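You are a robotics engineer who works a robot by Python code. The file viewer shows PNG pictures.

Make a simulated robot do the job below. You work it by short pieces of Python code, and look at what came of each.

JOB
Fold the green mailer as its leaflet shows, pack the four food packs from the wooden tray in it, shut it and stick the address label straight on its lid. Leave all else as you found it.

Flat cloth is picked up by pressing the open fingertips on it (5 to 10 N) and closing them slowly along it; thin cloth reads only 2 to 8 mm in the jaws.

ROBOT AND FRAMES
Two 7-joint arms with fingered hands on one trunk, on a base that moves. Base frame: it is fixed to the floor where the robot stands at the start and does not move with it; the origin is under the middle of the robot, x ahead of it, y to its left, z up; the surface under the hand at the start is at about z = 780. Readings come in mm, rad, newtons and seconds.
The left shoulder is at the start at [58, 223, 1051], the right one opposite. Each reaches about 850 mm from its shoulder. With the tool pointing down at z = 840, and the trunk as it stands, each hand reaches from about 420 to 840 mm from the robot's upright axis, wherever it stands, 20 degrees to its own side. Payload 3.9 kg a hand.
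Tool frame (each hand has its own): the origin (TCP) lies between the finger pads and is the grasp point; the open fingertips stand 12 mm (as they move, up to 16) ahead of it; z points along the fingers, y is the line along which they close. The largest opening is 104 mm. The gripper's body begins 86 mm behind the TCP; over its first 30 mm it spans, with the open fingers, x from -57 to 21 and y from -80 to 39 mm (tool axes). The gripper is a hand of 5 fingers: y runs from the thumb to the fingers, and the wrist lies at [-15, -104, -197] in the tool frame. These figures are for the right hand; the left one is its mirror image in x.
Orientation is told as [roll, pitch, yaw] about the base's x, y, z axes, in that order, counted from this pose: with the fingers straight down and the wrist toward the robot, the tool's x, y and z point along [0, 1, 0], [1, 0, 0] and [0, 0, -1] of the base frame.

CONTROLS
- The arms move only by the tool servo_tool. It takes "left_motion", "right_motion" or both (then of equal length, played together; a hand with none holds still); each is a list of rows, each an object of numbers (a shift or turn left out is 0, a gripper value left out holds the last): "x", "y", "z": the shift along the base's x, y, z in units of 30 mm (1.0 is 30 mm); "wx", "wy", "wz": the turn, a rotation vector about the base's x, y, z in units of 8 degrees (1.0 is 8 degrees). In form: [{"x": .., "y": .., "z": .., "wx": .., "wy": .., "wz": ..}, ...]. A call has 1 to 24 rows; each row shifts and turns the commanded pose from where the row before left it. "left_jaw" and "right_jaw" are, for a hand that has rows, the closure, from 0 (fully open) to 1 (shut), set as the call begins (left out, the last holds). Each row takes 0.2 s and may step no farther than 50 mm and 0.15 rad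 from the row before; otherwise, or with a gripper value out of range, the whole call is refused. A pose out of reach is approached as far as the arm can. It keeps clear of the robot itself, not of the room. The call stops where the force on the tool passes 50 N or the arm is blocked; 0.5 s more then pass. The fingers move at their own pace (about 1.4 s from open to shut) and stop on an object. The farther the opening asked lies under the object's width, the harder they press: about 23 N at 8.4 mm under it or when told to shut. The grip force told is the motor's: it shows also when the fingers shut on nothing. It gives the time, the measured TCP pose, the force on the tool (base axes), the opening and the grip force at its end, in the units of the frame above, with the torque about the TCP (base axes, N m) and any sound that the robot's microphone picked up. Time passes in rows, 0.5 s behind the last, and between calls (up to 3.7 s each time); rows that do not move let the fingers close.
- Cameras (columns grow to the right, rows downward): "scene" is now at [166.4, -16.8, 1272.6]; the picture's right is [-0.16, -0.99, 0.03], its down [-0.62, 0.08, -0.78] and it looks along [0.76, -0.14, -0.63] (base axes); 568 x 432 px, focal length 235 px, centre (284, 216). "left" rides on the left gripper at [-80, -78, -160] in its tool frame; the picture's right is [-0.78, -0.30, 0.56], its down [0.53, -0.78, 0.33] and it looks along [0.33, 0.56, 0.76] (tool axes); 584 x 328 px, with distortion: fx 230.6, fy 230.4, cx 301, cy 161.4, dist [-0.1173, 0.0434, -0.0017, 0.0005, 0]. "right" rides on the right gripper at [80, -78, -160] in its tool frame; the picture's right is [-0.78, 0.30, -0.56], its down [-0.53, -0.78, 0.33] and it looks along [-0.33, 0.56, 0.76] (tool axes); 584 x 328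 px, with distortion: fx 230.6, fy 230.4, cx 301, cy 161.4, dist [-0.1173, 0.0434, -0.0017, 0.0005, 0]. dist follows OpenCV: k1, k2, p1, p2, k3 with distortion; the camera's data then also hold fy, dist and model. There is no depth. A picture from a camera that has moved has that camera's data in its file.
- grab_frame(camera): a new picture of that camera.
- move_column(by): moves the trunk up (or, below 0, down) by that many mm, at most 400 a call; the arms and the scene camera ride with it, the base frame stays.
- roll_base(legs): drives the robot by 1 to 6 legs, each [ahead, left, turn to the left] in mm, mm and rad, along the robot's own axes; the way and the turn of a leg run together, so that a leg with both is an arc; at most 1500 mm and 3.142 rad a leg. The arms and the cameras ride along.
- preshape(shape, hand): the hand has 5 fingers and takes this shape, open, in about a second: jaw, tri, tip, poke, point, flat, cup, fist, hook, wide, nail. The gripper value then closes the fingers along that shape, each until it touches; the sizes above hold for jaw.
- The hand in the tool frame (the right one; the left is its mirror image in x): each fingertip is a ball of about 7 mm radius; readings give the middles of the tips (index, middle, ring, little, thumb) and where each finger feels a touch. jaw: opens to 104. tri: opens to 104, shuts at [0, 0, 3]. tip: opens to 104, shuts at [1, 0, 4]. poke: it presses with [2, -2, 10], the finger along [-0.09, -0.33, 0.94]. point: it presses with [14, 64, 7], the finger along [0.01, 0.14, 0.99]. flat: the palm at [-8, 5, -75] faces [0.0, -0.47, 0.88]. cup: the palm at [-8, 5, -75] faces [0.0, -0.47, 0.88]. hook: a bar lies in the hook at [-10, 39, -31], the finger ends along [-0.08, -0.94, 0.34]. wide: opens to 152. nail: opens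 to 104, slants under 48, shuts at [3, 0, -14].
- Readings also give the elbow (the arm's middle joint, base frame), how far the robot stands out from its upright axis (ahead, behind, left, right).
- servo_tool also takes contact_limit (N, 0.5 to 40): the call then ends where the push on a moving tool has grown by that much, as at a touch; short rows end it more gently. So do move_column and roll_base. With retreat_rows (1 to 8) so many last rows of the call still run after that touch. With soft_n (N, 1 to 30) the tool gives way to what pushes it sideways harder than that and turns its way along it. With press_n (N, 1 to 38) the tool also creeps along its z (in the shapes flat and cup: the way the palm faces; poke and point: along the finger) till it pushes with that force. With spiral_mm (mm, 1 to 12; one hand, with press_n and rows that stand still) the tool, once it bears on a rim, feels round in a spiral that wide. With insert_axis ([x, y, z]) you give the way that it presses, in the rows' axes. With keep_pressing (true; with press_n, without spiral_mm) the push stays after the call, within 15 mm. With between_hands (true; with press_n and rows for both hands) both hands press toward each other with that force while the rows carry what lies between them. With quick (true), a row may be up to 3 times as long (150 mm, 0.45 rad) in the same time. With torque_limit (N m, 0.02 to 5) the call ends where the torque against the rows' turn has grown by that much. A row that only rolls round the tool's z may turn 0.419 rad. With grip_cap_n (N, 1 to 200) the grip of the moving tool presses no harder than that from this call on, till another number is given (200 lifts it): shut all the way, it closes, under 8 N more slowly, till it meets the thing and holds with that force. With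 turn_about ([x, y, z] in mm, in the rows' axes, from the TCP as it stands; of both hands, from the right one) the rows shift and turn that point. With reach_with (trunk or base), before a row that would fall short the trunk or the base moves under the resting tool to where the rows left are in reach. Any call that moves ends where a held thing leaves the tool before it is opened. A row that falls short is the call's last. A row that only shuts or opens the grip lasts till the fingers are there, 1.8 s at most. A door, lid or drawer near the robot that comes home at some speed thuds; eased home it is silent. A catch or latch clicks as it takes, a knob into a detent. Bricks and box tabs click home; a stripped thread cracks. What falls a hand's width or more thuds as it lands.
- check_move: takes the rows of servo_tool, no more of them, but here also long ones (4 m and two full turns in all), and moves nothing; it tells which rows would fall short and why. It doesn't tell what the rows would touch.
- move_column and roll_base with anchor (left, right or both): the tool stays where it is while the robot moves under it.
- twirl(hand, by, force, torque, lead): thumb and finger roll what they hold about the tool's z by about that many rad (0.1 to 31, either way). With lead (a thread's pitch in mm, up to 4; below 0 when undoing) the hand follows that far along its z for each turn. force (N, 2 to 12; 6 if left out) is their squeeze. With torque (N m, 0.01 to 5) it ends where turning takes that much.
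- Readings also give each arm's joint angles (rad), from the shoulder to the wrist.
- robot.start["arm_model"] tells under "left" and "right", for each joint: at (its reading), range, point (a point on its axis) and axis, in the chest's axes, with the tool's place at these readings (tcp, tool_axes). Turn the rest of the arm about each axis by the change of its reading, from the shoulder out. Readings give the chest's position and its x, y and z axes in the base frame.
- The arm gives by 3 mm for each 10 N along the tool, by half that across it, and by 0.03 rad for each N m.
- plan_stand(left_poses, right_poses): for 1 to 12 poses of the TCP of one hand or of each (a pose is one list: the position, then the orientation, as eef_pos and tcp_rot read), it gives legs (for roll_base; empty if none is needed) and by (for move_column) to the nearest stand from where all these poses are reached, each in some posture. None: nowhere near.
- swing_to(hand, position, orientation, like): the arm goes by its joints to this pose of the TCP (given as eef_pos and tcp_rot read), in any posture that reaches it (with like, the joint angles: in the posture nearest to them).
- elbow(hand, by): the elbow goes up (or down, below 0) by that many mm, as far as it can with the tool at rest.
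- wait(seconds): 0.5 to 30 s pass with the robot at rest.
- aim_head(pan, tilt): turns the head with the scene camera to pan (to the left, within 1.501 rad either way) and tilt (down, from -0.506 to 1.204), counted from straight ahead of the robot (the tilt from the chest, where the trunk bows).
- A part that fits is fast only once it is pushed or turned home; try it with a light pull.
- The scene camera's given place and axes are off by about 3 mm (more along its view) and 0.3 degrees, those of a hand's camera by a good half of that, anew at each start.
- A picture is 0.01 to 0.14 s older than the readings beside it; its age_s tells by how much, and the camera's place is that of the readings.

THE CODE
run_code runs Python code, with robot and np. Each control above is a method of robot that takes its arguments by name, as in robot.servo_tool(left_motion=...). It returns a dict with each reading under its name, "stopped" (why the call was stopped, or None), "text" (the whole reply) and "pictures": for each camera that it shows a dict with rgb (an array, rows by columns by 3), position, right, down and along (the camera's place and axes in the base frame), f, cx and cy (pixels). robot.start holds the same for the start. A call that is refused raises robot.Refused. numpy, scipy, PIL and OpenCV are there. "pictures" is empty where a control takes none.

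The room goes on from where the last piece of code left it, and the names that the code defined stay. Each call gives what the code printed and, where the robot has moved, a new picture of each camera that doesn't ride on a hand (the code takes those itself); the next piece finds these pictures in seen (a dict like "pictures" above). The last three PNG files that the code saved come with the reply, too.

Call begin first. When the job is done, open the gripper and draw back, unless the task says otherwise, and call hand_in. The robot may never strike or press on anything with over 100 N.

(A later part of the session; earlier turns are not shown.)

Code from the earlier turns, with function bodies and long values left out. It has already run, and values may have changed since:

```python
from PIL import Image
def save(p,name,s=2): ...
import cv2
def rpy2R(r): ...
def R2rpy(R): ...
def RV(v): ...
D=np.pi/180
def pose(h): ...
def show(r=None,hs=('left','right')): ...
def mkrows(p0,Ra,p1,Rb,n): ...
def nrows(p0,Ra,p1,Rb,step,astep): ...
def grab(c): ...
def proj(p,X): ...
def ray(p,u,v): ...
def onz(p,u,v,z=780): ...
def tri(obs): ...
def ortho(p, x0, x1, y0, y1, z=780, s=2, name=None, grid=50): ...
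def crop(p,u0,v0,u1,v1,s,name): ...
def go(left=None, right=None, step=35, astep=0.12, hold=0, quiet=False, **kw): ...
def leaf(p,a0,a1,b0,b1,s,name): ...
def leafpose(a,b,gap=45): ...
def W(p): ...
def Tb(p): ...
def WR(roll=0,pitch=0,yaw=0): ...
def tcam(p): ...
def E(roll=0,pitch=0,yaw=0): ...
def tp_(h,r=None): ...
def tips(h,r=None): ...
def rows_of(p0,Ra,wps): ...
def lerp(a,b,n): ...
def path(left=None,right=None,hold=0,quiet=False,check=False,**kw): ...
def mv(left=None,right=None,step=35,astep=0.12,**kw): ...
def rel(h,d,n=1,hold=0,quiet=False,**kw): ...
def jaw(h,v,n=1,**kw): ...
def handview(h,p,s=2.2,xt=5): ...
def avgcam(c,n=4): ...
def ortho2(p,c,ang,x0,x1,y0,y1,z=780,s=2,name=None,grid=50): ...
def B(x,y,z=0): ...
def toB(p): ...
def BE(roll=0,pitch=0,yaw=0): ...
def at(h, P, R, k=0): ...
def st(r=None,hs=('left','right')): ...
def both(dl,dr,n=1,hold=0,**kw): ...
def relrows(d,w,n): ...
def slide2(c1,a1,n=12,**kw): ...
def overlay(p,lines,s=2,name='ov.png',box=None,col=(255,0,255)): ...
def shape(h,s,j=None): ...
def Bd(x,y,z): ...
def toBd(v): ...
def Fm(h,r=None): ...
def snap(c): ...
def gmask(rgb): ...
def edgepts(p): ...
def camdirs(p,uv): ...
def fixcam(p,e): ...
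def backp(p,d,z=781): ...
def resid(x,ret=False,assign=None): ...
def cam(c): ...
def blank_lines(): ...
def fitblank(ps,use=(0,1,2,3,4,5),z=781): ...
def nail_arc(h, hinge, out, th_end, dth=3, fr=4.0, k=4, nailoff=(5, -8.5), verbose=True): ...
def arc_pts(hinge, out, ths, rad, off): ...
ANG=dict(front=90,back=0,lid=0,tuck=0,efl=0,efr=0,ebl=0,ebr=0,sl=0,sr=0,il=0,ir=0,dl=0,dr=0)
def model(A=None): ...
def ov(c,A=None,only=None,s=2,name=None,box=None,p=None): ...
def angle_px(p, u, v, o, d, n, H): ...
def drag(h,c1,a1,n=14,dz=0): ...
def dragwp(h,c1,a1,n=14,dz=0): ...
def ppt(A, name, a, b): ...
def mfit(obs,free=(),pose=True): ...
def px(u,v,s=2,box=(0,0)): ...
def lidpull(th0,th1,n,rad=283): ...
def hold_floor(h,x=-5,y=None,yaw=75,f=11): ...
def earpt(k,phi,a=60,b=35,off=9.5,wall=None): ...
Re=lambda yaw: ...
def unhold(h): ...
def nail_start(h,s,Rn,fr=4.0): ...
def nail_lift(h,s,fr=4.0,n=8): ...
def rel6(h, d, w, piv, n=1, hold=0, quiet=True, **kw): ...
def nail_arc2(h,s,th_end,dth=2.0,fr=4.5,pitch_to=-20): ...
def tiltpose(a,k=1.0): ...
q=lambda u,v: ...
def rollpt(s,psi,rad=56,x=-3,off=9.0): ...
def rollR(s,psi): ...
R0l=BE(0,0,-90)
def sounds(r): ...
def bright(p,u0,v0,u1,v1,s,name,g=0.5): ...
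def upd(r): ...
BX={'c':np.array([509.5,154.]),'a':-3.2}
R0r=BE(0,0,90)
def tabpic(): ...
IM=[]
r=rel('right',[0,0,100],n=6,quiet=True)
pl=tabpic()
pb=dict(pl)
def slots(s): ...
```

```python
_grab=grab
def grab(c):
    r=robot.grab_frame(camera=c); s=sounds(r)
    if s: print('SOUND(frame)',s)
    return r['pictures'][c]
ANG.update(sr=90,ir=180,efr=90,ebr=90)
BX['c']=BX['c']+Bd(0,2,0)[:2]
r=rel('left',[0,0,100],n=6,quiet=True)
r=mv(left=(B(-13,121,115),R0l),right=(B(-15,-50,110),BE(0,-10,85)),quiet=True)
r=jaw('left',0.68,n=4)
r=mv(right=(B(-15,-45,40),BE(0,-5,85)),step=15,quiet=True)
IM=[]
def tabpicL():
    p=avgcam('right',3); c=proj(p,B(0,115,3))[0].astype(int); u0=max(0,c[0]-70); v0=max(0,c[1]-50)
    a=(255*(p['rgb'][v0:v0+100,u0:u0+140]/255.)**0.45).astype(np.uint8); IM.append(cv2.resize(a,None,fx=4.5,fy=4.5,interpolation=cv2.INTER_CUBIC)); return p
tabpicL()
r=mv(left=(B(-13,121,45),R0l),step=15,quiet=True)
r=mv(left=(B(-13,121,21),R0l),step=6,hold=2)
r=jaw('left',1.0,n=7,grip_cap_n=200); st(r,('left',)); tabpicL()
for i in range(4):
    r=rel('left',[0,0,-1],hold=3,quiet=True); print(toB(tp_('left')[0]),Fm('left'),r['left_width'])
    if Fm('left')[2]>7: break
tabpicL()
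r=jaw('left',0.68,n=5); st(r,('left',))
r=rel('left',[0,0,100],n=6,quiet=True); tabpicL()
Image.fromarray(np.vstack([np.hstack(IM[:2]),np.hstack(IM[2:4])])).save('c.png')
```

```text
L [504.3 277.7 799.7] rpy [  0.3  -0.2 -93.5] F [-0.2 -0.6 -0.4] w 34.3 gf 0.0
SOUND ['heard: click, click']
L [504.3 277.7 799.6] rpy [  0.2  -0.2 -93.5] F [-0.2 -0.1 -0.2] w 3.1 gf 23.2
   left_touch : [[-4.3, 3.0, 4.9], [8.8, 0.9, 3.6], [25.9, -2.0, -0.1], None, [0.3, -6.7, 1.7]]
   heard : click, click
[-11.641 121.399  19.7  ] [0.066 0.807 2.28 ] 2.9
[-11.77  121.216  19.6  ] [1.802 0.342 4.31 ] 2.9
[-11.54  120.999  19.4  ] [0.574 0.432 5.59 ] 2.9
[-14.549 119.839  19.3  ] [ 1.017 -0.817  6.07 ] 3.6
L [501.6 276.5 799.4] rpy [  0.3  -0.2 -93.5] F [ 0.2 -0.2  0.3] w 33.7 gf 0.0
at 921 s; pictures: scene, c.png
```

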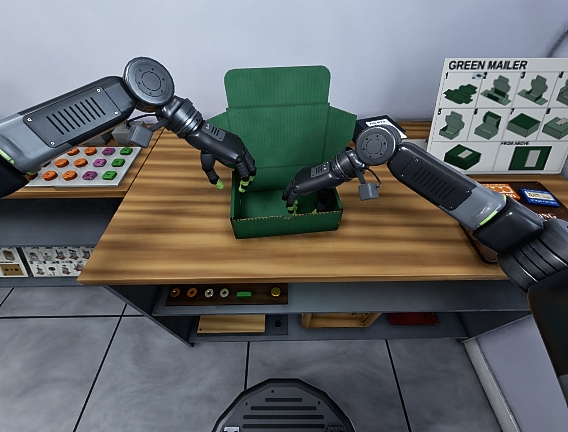

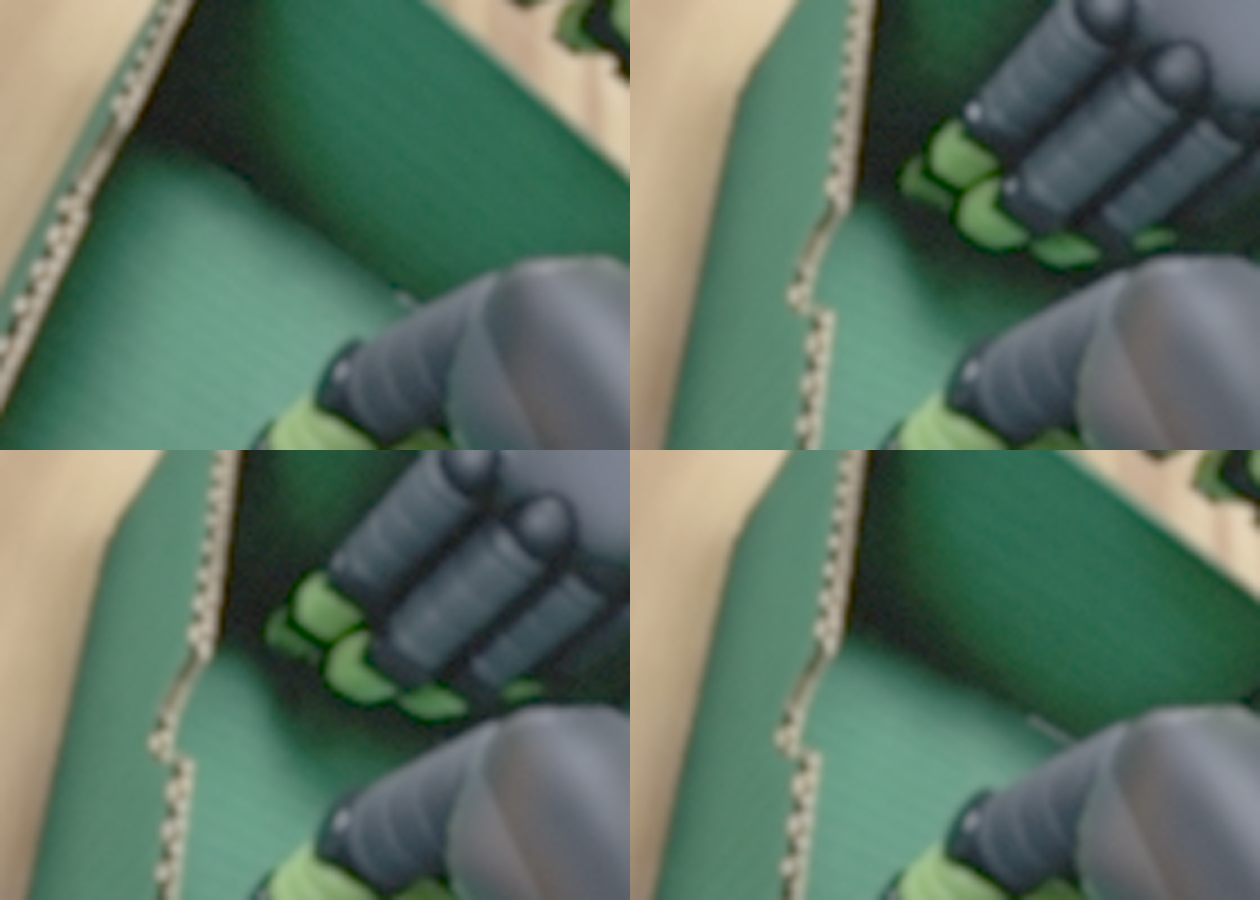

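```python
r=rel('right',[0,0,120],n=7,quiet=True)
r=mv(left=([380,400,980],E(0,0,-45)),right=([400,-60,980],E(0,0,40)),quiet=True)
r=mv(right=([380,-100,980],E(0,0,10)),quiet=True)
r=upd(robot.roll_base(legs=[[0,-170,0]])); st(r); print(Tb([*r['robot x, y, heading'][:2],0]),r['robot x, y, heading'],Tb(r['right_elbow']))
r=upd(robot.aim_head(pan=-0.3,tilt=0.7))
ps=avgcam('scene'); pr=avgcam('right'); save(pr,'right.png')
ortho(ps,330,700,-680,-240,z=800,s=3,name='o1.png');
```

```text
L [378.4 232.2 980.5] rpy [  0.    0.2 -44.8] F [-0.7  0.4 -0.5] w 33.7 gf 0.0
R [ 378.3 -269.4  981. ] rpy [ 0.1 -0.1 10.2] F [ 1.4 -0.1 -0.3] w 34.5 gf 0.0
[-49.544   0.951   0.   ] [-44.5, 21.8, -0.451] [ 121.399 -529.615 1057.3  ]
at 929 s; pictures: scene, right.png, o1.png
```

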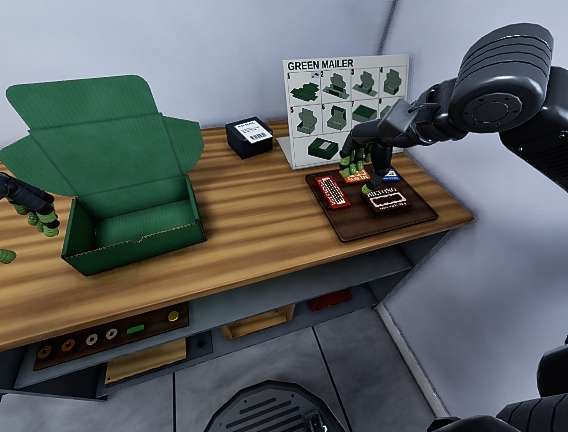

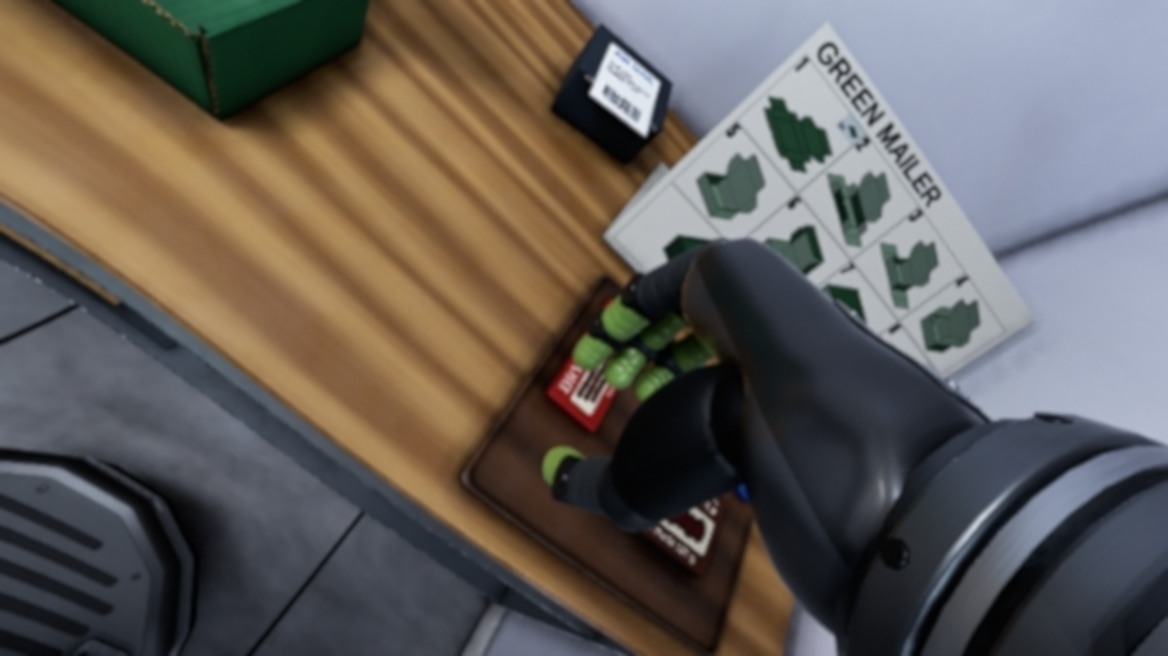

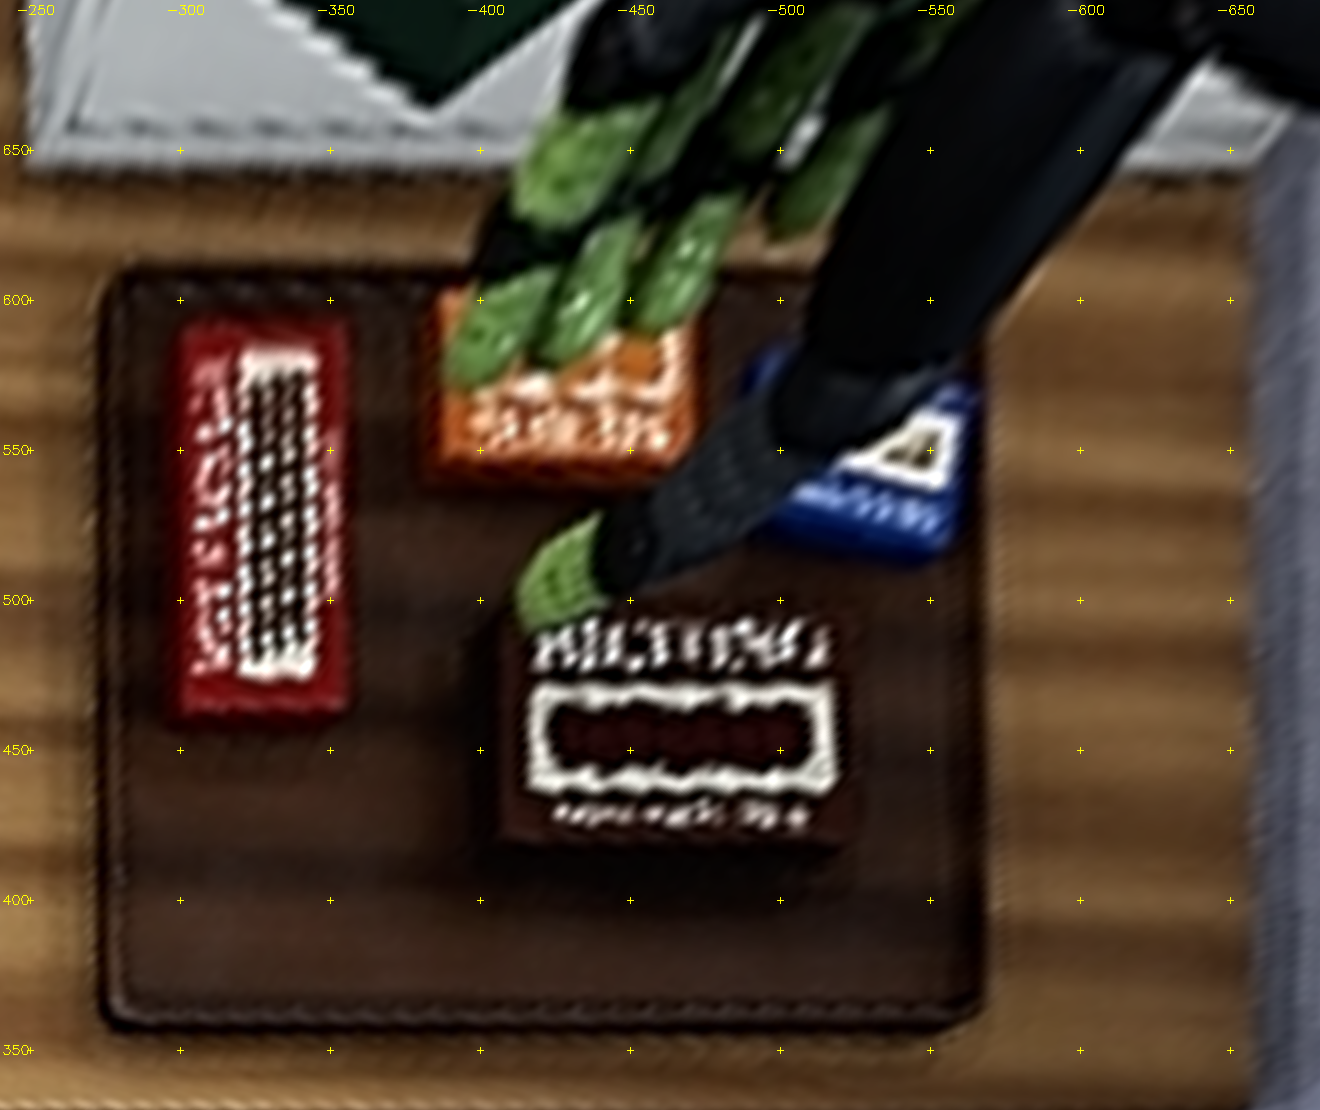

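```python
st()
p=avgcam('scene'); save(p,'scene.png',2)
q=avgcam('right'); save(q,'right.png',2)
print(p['position'],q['position'],q['along'])
```

```text
L [378.7 233.4 980.4] rpy [ -0.1   0.1 -44.8] F [0.5 0.  0.7] w 33.7 gf 0.0
R [ 377.2 -268.4  981.6] rpy [ 0.  -0.1 10.2] F [-0.3 -0.1  0.3] w 34.5 gf 0.0
[ 107.707  -26.395 1258.027] [ 286.092 -202.192 1141.033] [ 0.607 -0.239 -0.758]
at 929 s; pictures: scene.png, right.png
```

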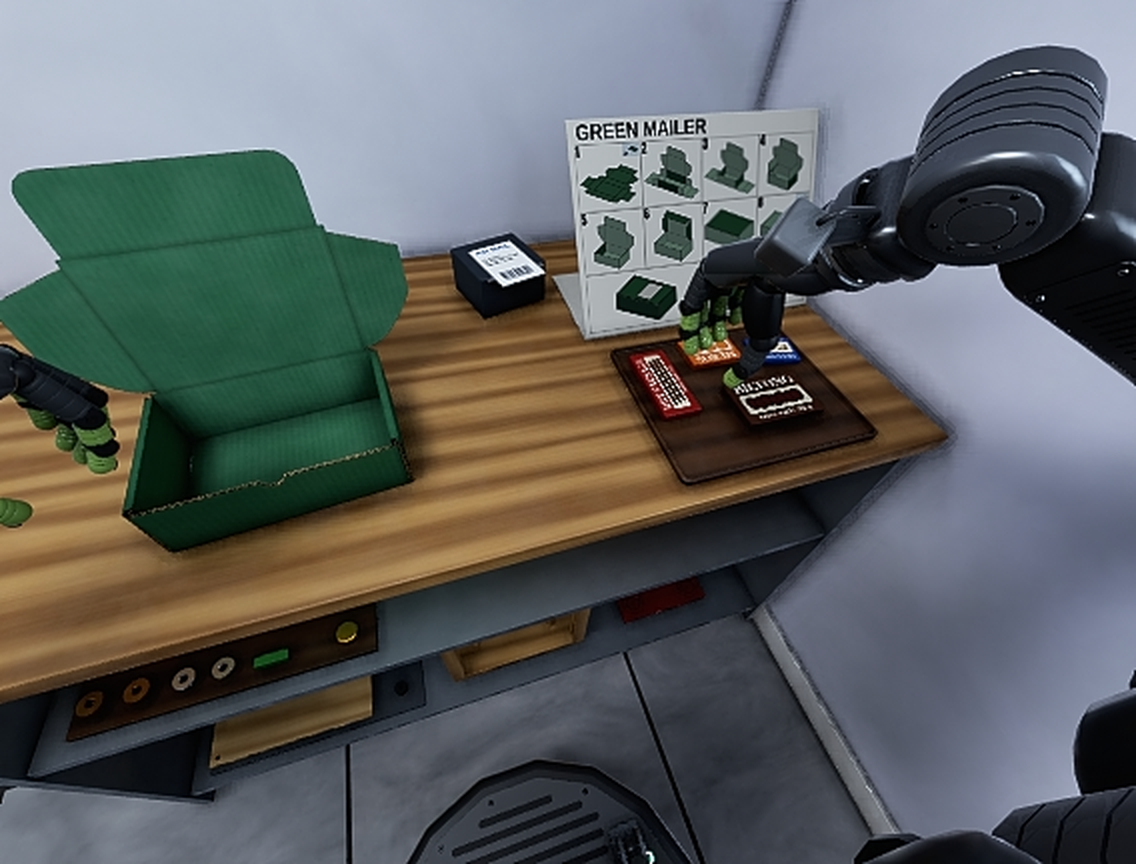

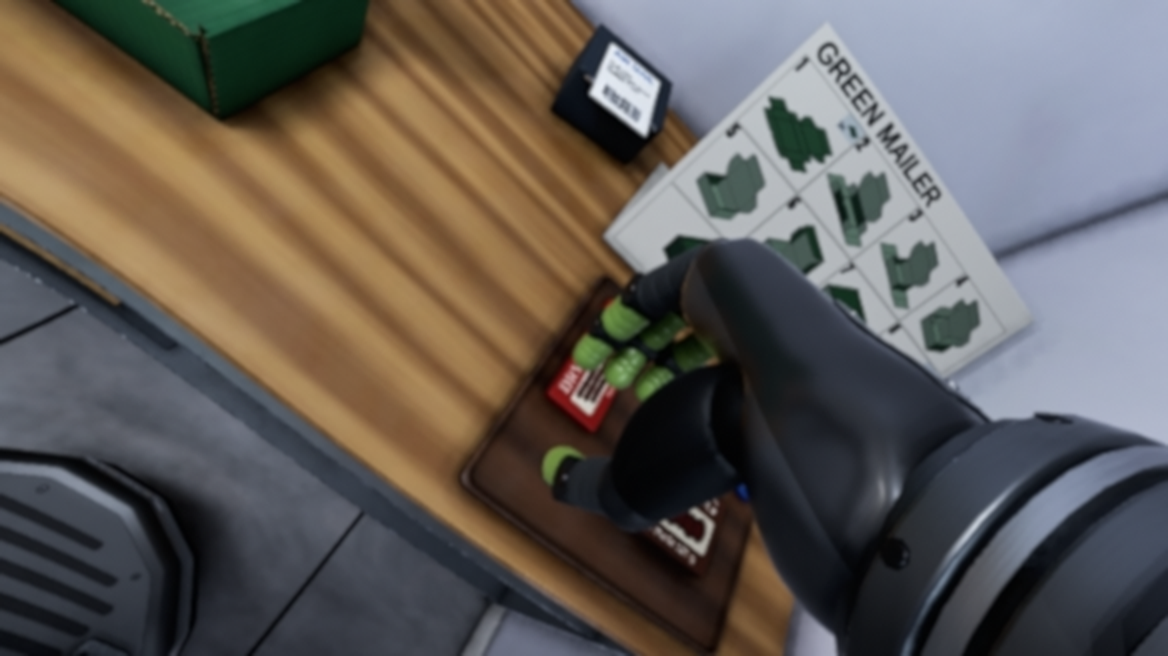

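```python
PS0=p
r=mv(right=([390,-490,930],E(0,0,-20)),hold=2)
print(Tb(r['right_elbow']) if 'right_elbow' in r else r.keys())
PR1=avgcam('right'); save(PR1,'right.png',2)
PS1=avgcam('scene')
ortho(PR1,340,660,-600,-240,z=800,s=3,name='o1.png')
```

```text
R [ 389.4 -490.7  928. ] rpy [ -0.1  -0.1 -19.9] F [ 0.  -0.3  0. ] w 34.5 gf 0.1
[   0.671 -550.162 1061.3  ]
at 932 s; pictures: scene, right.png, o1.png
```

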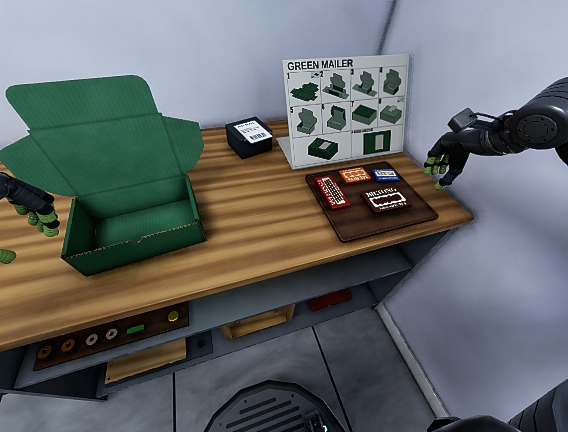

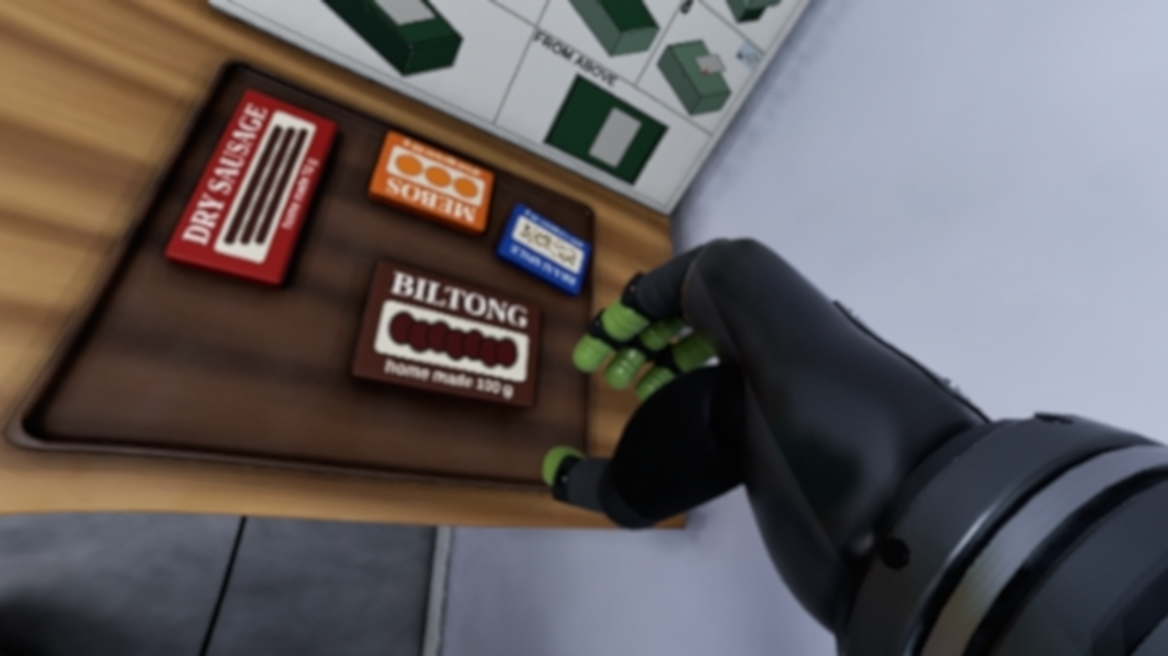

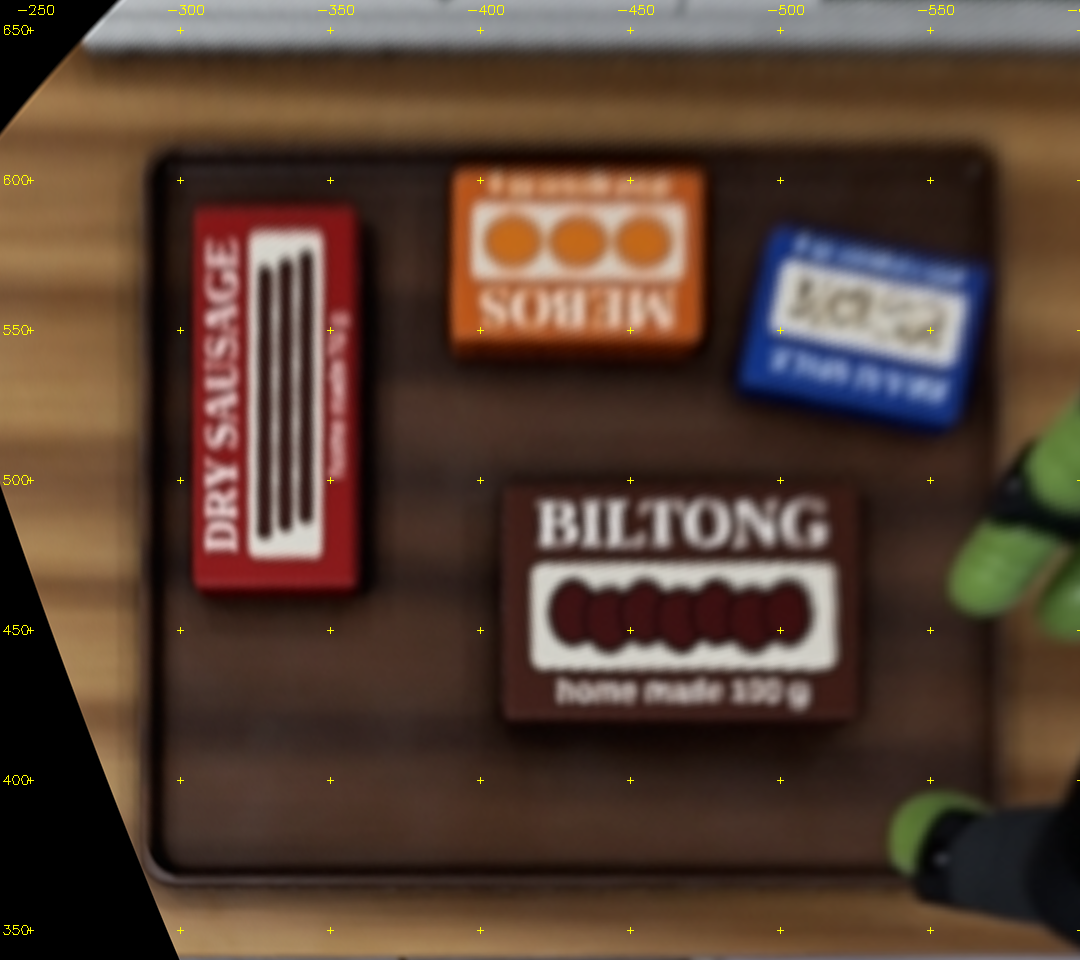

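```python
def ncc(a,b):
    a=a.astype(float);b=b.astype(float);a=a-a.mean((0,1));b=b-b.mean((0,1));return (a*b).sum()/np.sqrt((a*a).sum()*(b*b).sum())
def height(p1,p2,c,hw,z0=800,zs=np.arange(785,840,1.0)):
    out=[]
    d=np.array([c[0],c[1],z0])-p1['position']
    for z in zs:
        cc=p1['position']+d*(z-p1['position'][2])/d[2]
        a=ortho(p1,cc[0]-hw[0],cc[0]+hw[0]-.01,cc[1]-hw[1],cc[1]+hw[1]-.01,z=z,s=1,grid=0); b=ortho(p2,cc[0]-hw[0]-4,cc[0]+hw[0]+4-.01,cc[1]-hw[1]-4,cc[1]+hw[1]+4-.01,z=z,s=1,grid=0)
        m=cv2.matchTemplate(b,a,cv2.TM_CCOEFF_NORMED); 
        out.append((m[4,4],z,cc[0],cc[1],m.max(),np.unravel_index(m.argmax(),m.shape)))
    return max(out,key=lambda t:t[0])
PK0=dict(red=((528,-332),(58,24)),orange=((575,-433),(26,38)),blue=((551,-528),(22,30)),brown=((459,-467),(36,55)))
for k,(c,hw) in PK0.items(): print(k,height(PR1,PS1,c,hw))
crop(PR1,200,0,420,120,5,'leaf.png')
crop(PS1,295,155,445,250,7,'tray.png')
```

```text
red (np.float32(0.7684392), np.float64(797.0), np.float64(529.9067504066105), np.float64(-331.4071723549902), np.float32(0.8069278), (np.int64(3), np.int64(4)))
orange (np.float32(0.76892036), np.float64(797.0), np.float64(577.3961070642931), np.float64(-433.45876857681856), np.float32(0.7965596), (np.int64(3), np.int64(4)))
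blue (np.float32(0.84178054), np.float64(797.0), np.float64(553.1462228135615), np.float64(-529.447893735964), np.float32(0.84292567), (np.int64(4), np.int64(3)))
brown (np.float32(0.9242826), np.float64(799.0), np.float64(459.3961110619192), np.float64(-467.27092375511825), np.float32(0.9242826), (np.int64(4), np.int64(4)))
at 932 s; pictures: leaf.png, tray.png
```

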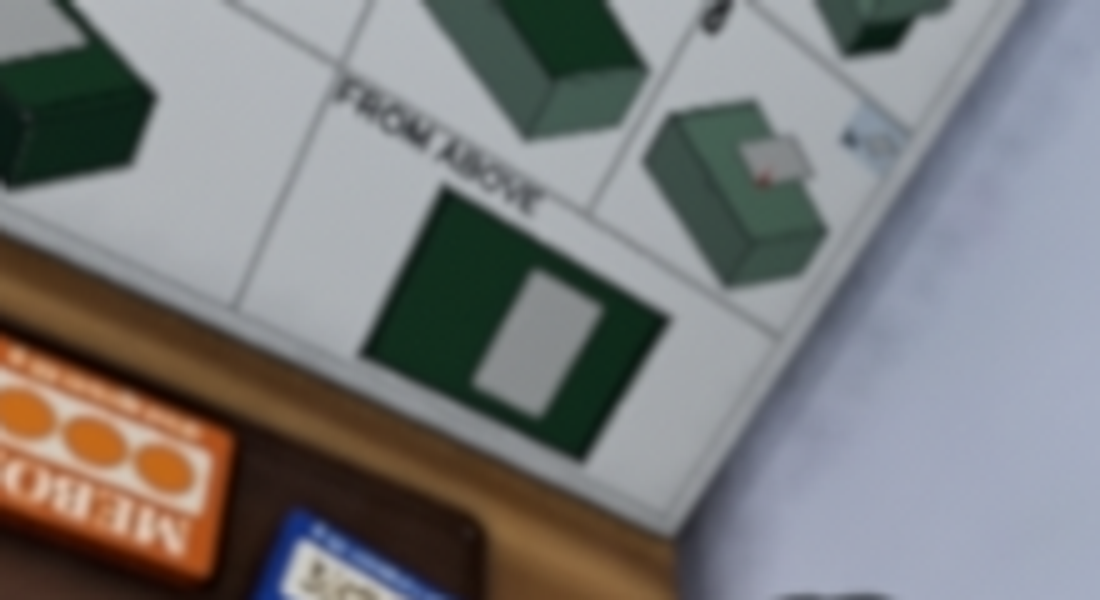

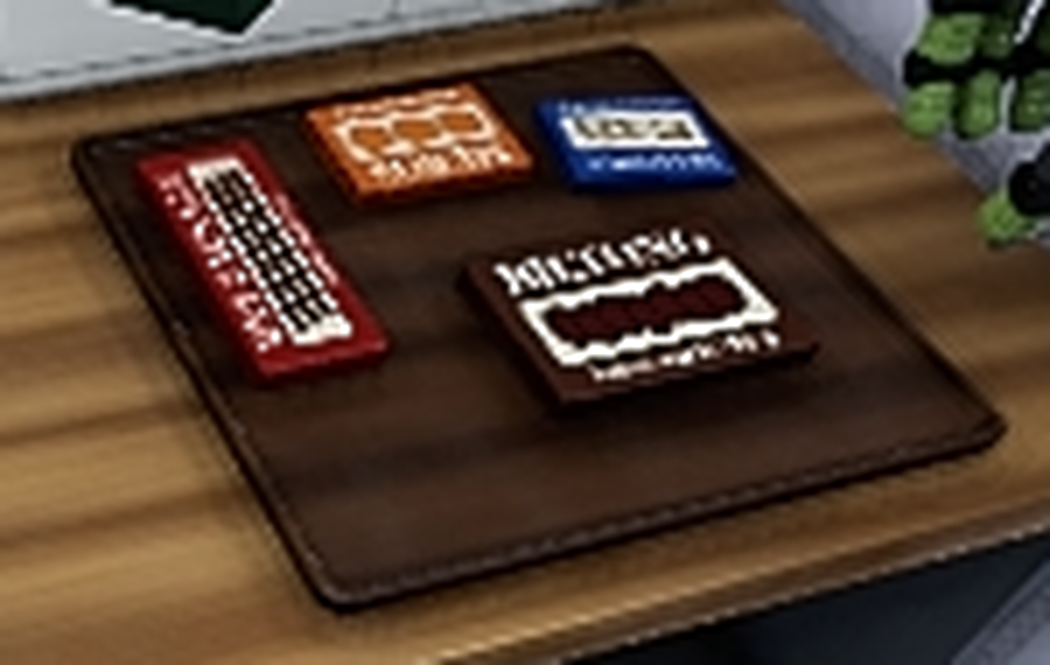

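```python
r=mv(left=([340,400,990],E(0,0,-20)),hold=2)
upd(robot.aim_head(pan=0.25,tilt=0.7))
BX['c']=np.array([515.,158]); BX['a']=4.5
print(ANG)
p=avgcam('scene'); ov('scene',p=p,s=4,box=(140,40,420,280))
```

```text
L [340.3 399.7 992.6] rpy [  0.1  -0.1 -19.9] F [ 0.2  0.2 -0.1] w 33.7 gf 0.0
{'front': 87, 'back': 86, 'lid': -3, 'tuck': 0, 'efl': 90, 'efr': 90, 'ebl': 90, 'ebr': 90, 'sl': 90, 'sr': 90, 'il': 180, 'ir': 180, 'dl': 0, 'dr': 0}
at 936 s; pictures: scene, scene.png
```

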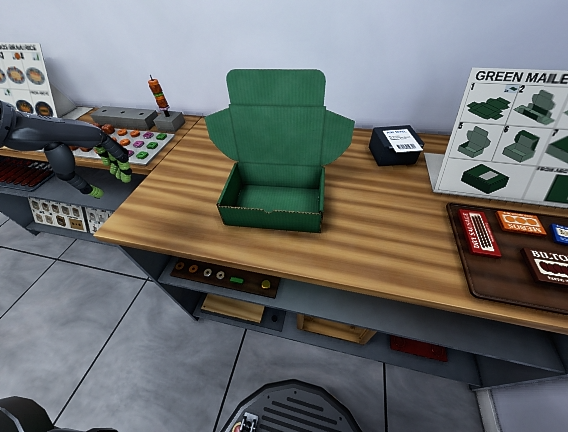

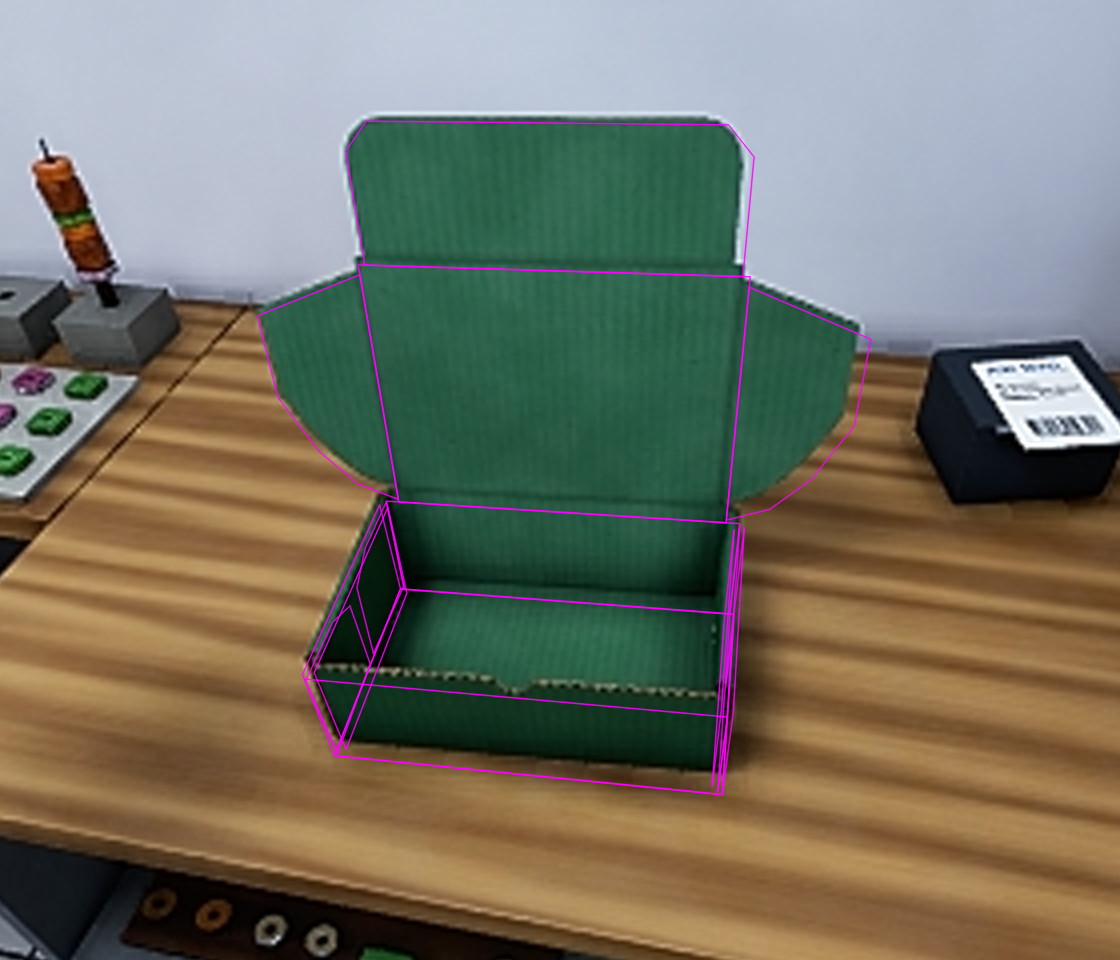

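```python
b=(140,40)
obs=[(p,*px(338,742,4,b),'base',-80,125),(p,*px(720,770,4,b),'base',-80,-125),
     (p,*px(516,684,4,b),'front',79,0),(p,*px(305,661,4,b),'front',79,125),(p,*px(728,695,4,b),'front',79,-125),
     (p,*px(357,259,4,b),'lid',155.5,112),(p,*px(742,266,4,b),'lid',155.5,-112)]
mfit(obs,free=('front','lid'))
ov('scene',p=p,s=4,box=(140,40,420,280),name='a.png')
pl=ov('left',p=avgcam('left'),s=2,name='left.png')
```

```text
pose [529.924 161.599   5.379] {'front': np.float64(85.7), 'lid': np.float64(-0.7)} res [-0.4 -0.7  0.7  0.5 -1.  -1.2 -0.6  0.6  1.4  0.2 -0.6 -0.4  0.4 -0. ]
at 936 s; pictures: a.png, left.png
```

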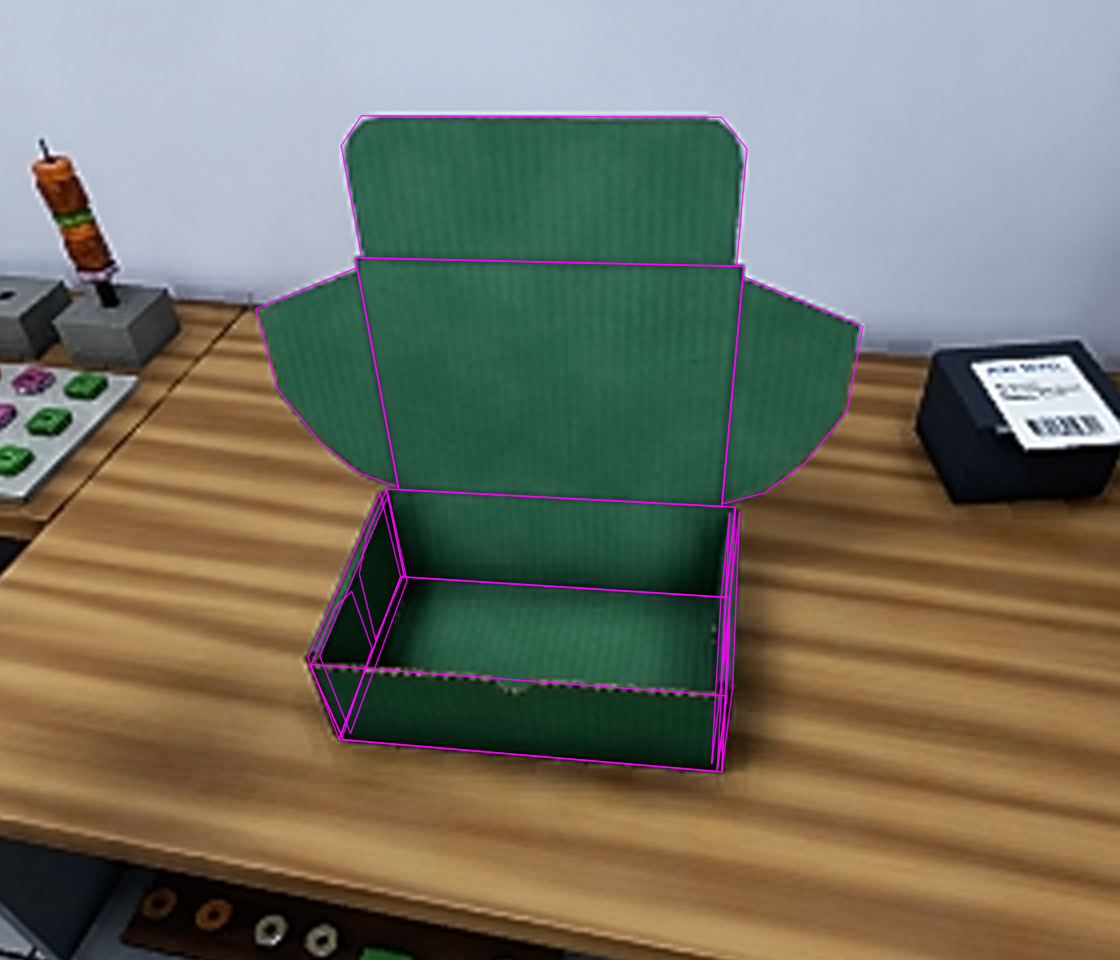

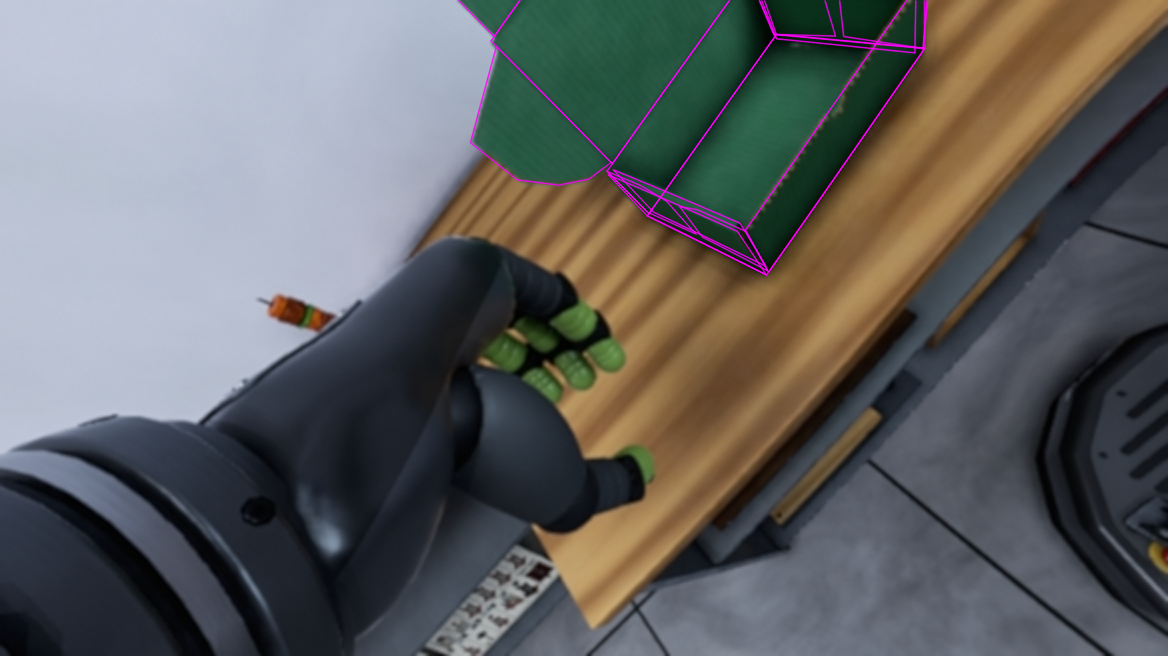

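```python
upd(robot.aim_head(pan=-0.15,tilt=0.7))
r=mv(right=([459,-457,850],E(0,0,0)),right_jaw=0.11,hold=3)
print(r['right_fingertips'])
path(right=[([459,-457,797],E()),([459,-457,920],E()),(B(-10,53,140),BE(0,0,0)),(B(0,53,16),BE(0,0,0))],check=True)
q=avgcam('right'); PR2=q
for k,(c,hw) in PK0.items(): print(k,height(PR1,PR2,c,hw))
def rect(c,hw,z,a=0):
    R=RV([0,0,a*D]); return np.array([np.array([c[0],c[1],z])+R@np.array([sx*hw[0],sy*hw[1],0]) for sx,sy in ((-1,-1),(1,-1),(1,1),(-1,1),(-1,-1))])
PK=dict(red=((529,-331.5),(64,27.5),797,0),orange=((577.5,-433),(30,42),797,0),blue=((553,-529),(27.5,37),797,-10),brown=((459.5,-467),(39,59),799,0))
overlay(q,[rect(*v) for v in PK.values()],2,'right.png',None)
```

```text
R [ 462.2 -457.2  848.5] rpy [-0.2  0.  -0.1] F [ 0.6  0.2 -0.2] w 94.6 gf 0.1
[[5.8, 53.3, 4.1], [-10.9, 52.5, 4.1], [-27.7, 54.1, -0.2], [-43.0, 51.6, -15.4], [-0.4, -53.5, 3.6]]
every row is in reach
right fingertips at the last pose, as now bent (base frame): [[618.0, -40.0, 793.0], [611.0, -55.0, 792.0], [607.0, -71.0, 796.0], [600.0, -85.0, 812.0], [514.0, -9.0, 794.0]]
red (np.float32(0.85002244), np.float64(825.0), np.float64(512.1104132782455), np.float64(-336.9402303750813), np.float32(0.8963243), (np.int64(3), np.int64(3)))
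orange (np.float32(0.7147138), np.float64(805.0), np.float64(571.0064882261784), np.float64(-432.2353857053024), np.float32(0.92069376), (np.int64(2), np.int64(3)))
blue (np.float32(0.31689286), np.float64(806.0), np.float64(546.707554372877), np.float64(-525.1042125280719), np.float32(0.32763472), (np.int64(3), np.int64(1)))
brown (np.float32(0.66234905), np.float64(794.0), np.float64(461.37666637151506), np.float64(-468.6255425307097), np.float32(0.72556293), (np.int64(3), np.int64(4)))
at 938 s; pictures: scene, right.png
```

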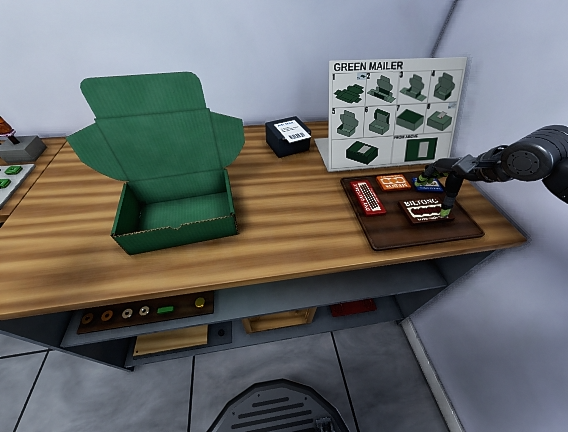

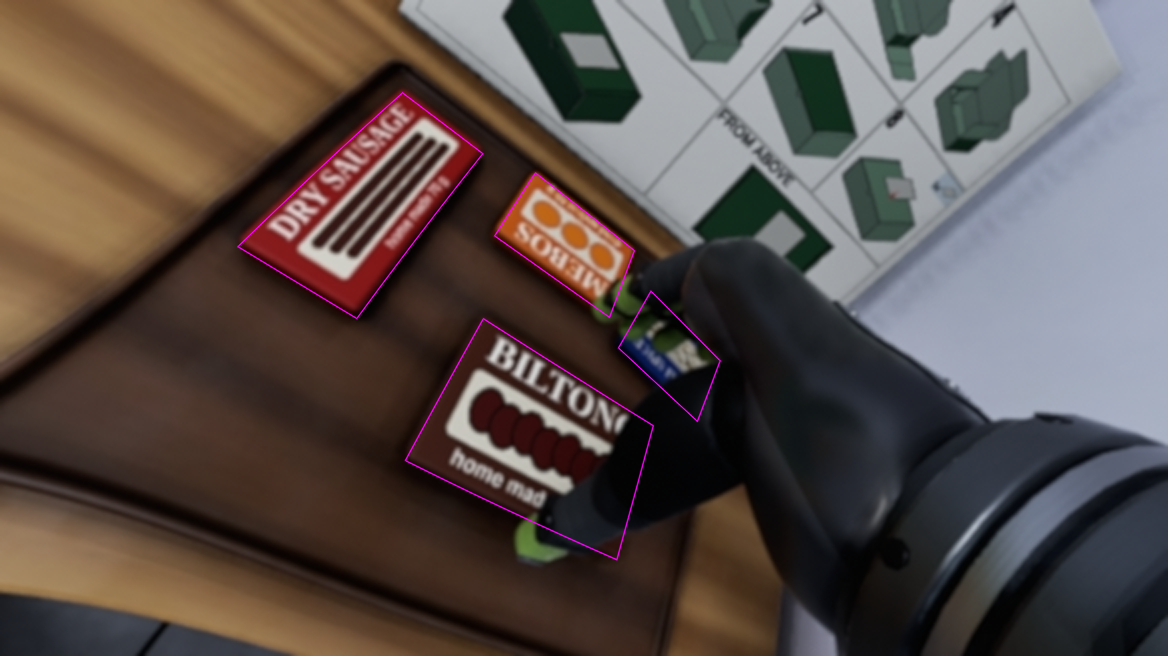

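```python
r=mv(right=([458.5,-457,818],E(0,0,0)),hold=2)
r=mv(right=([458.5,-457,815],E(0,0,0)),hold=2)
r=rel('right',[0,0,-26],n=13,contact_limit=2.5)
print(np.round(tips('right'),1)); print(r['text'][-900:])
q=cam('right'); overlay(q,[rect(*v) for v in PK.values()],2,'right.png',None)
```

```text
R [ 457.  -456.9  818.6] rpy [ 0.4  0.4 -0.2] F [-0.2 -0.1 -0.3] w 94.5 gf 0.1
R [ 458.5 -456.5  815.3] rpy [-0.2  0.   0.5] F [-0.4 -0.5 -0.4] w 94.5 gf 0.1
STOPPED: stopped in row 11 (right hand): the force on the tool changed by as much as was asked; the commanded pose now 
R [ 459.7 -456.4  798.6] rpy [-0.2 -0.1  0.5] F [0.5 0.3 1.3] w 94.5 gf 0.1
   right_touch : [None, [-6.8, 54.6, 11.9], None, None, None]
[[ 512.9 -450.2  794.6]
 [ 513.1 -466.6  794. ]
 [ 514.  -483.7  799. ]
 [ 511.6 -498.9  814.3]
 [ 406.2 -457.3  794.9]]
0.1, 1.3]
right_ft_torque: [-0.04, -0.01, 0.03]
right_width: 94.5
right_finger_force: 0.1
right_shape: jaw
right_fingertips: [[5.8, 53.3, 4.1], [-10.6, 53.4, 4.7], [-27.7, 54.1, -0.2], [-43.0, 51.6, -15.4], [-0.4, -53.5, 3.6]]
right_touch: [-, [-6.8, 54.6, 11.9], -, -, -]
right_joint angles: [1.272, 1.436, -1.218, 1.768, 1.244, -0.864, 0.405]
right_elbow: [-175.3, -518.0, 1026.4]
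right joints allow a turn about the tool's z of: [2.793, -2.967]
trunk travel left (down, up): [-176.0, 216.0]
robot x, y, heading: [-44.5, 21.8, -0.451]
stands out: [588.0, 425.0, 614.0, 608.0]
chest position: [-27.6, 13.5, 1055.5]
chest axes: [[0.8879, -0.4278, -0.1691], [0.4341, 0.9009, 0.0], [0.1523, -0.0734, 0.9856]]
head pan, tilt: [-0.15, 0.698]
stopped in row 11 (right hand): the force on the tool changed by as much as was asked; the commanded pose now lies on the row's line, as far along as the tool got
at 942 s; pictures: scene, right.png
```

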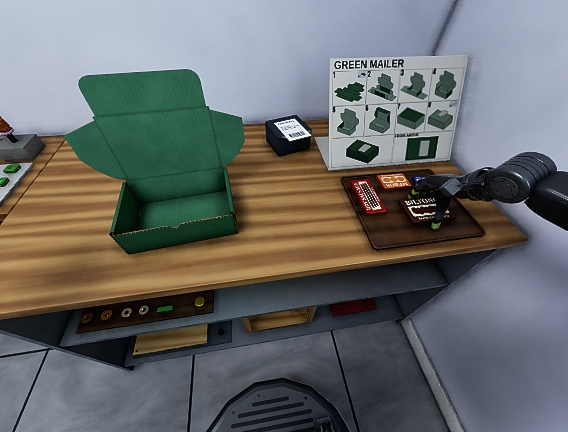

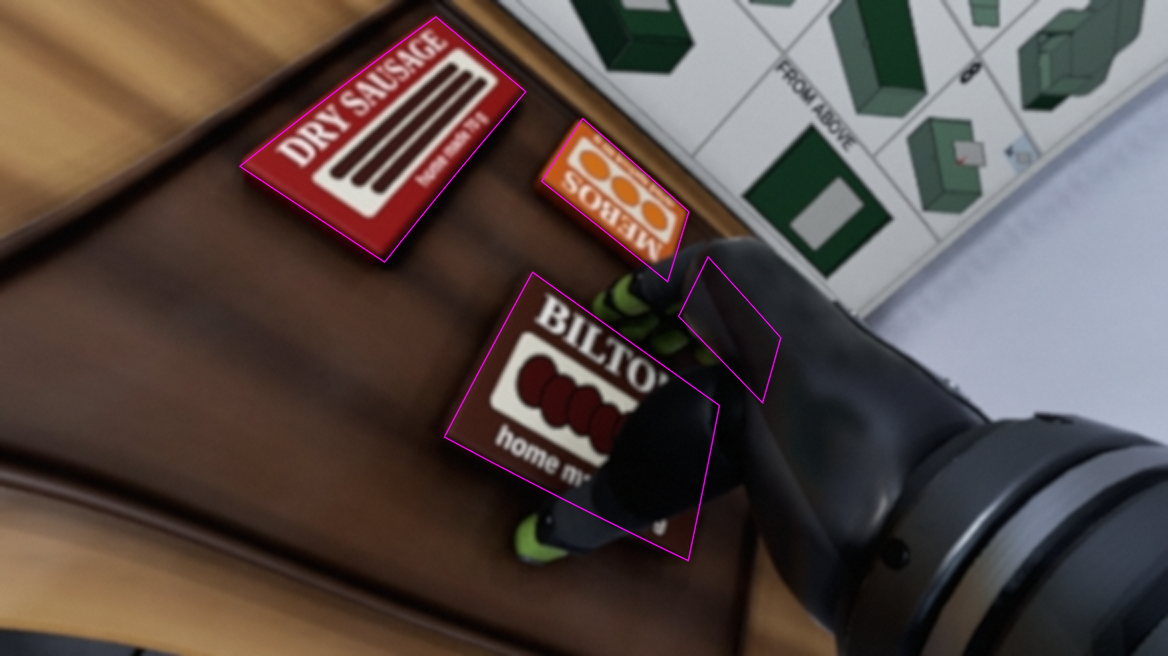

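```python
r=rel('right',[0,0,1.5],n=1,hold=1,quiet=True)
r=jaw('right',0.45,n=5,grip_cap_n=10); st(r,('right',)); print(r['right_fingertips'])
r=rel('right',[0,0,24],n=4,hold=3); print(r['right_fingertips'])
q=cam('right'); save(q,'right.png')
```

```text
R [ 459.1 -456.3  798. ] rpy [-0.2  0.1  0.5] F [ 0.   0.1 -0. ] w 76.8 gf 10.0
   right_touch : [[6.2, 39.5, 4.5], [-10.7, 39.6, 4.6], [-28.4, 39.4, 0.2], None, [-0.4, -40.5, 3.0]]
[[6.0, 44.0, 3.7], [-11.2, 43.4, 5.0], [-28.7, 43.1, 0.2], [-42.2, 42.4, -13.0], [0.0, -45.9, 2.8]]
R [ 458.6 -456.5  823.9] rpy [-0.2  0.   0.5] F [ 0.2  0.2 -0.9] w 76.7 gf 10.2
   right_touch : [[5.9, 39.3, 3.8], [-11.5, 39.4, 4.7], [-28.7, 39.1, -0.7], None, [-0.3, -40.5, 3.0]]
[[6.0, 44.0, 3.7], [-11.2, 43.4, 5.0], [-28.7, 43.1, 0.2], [-42.2, 42.4, -13.0], [0.0, -45.9, 2.8]]
at 946 s; pictures: scene, right.png
```

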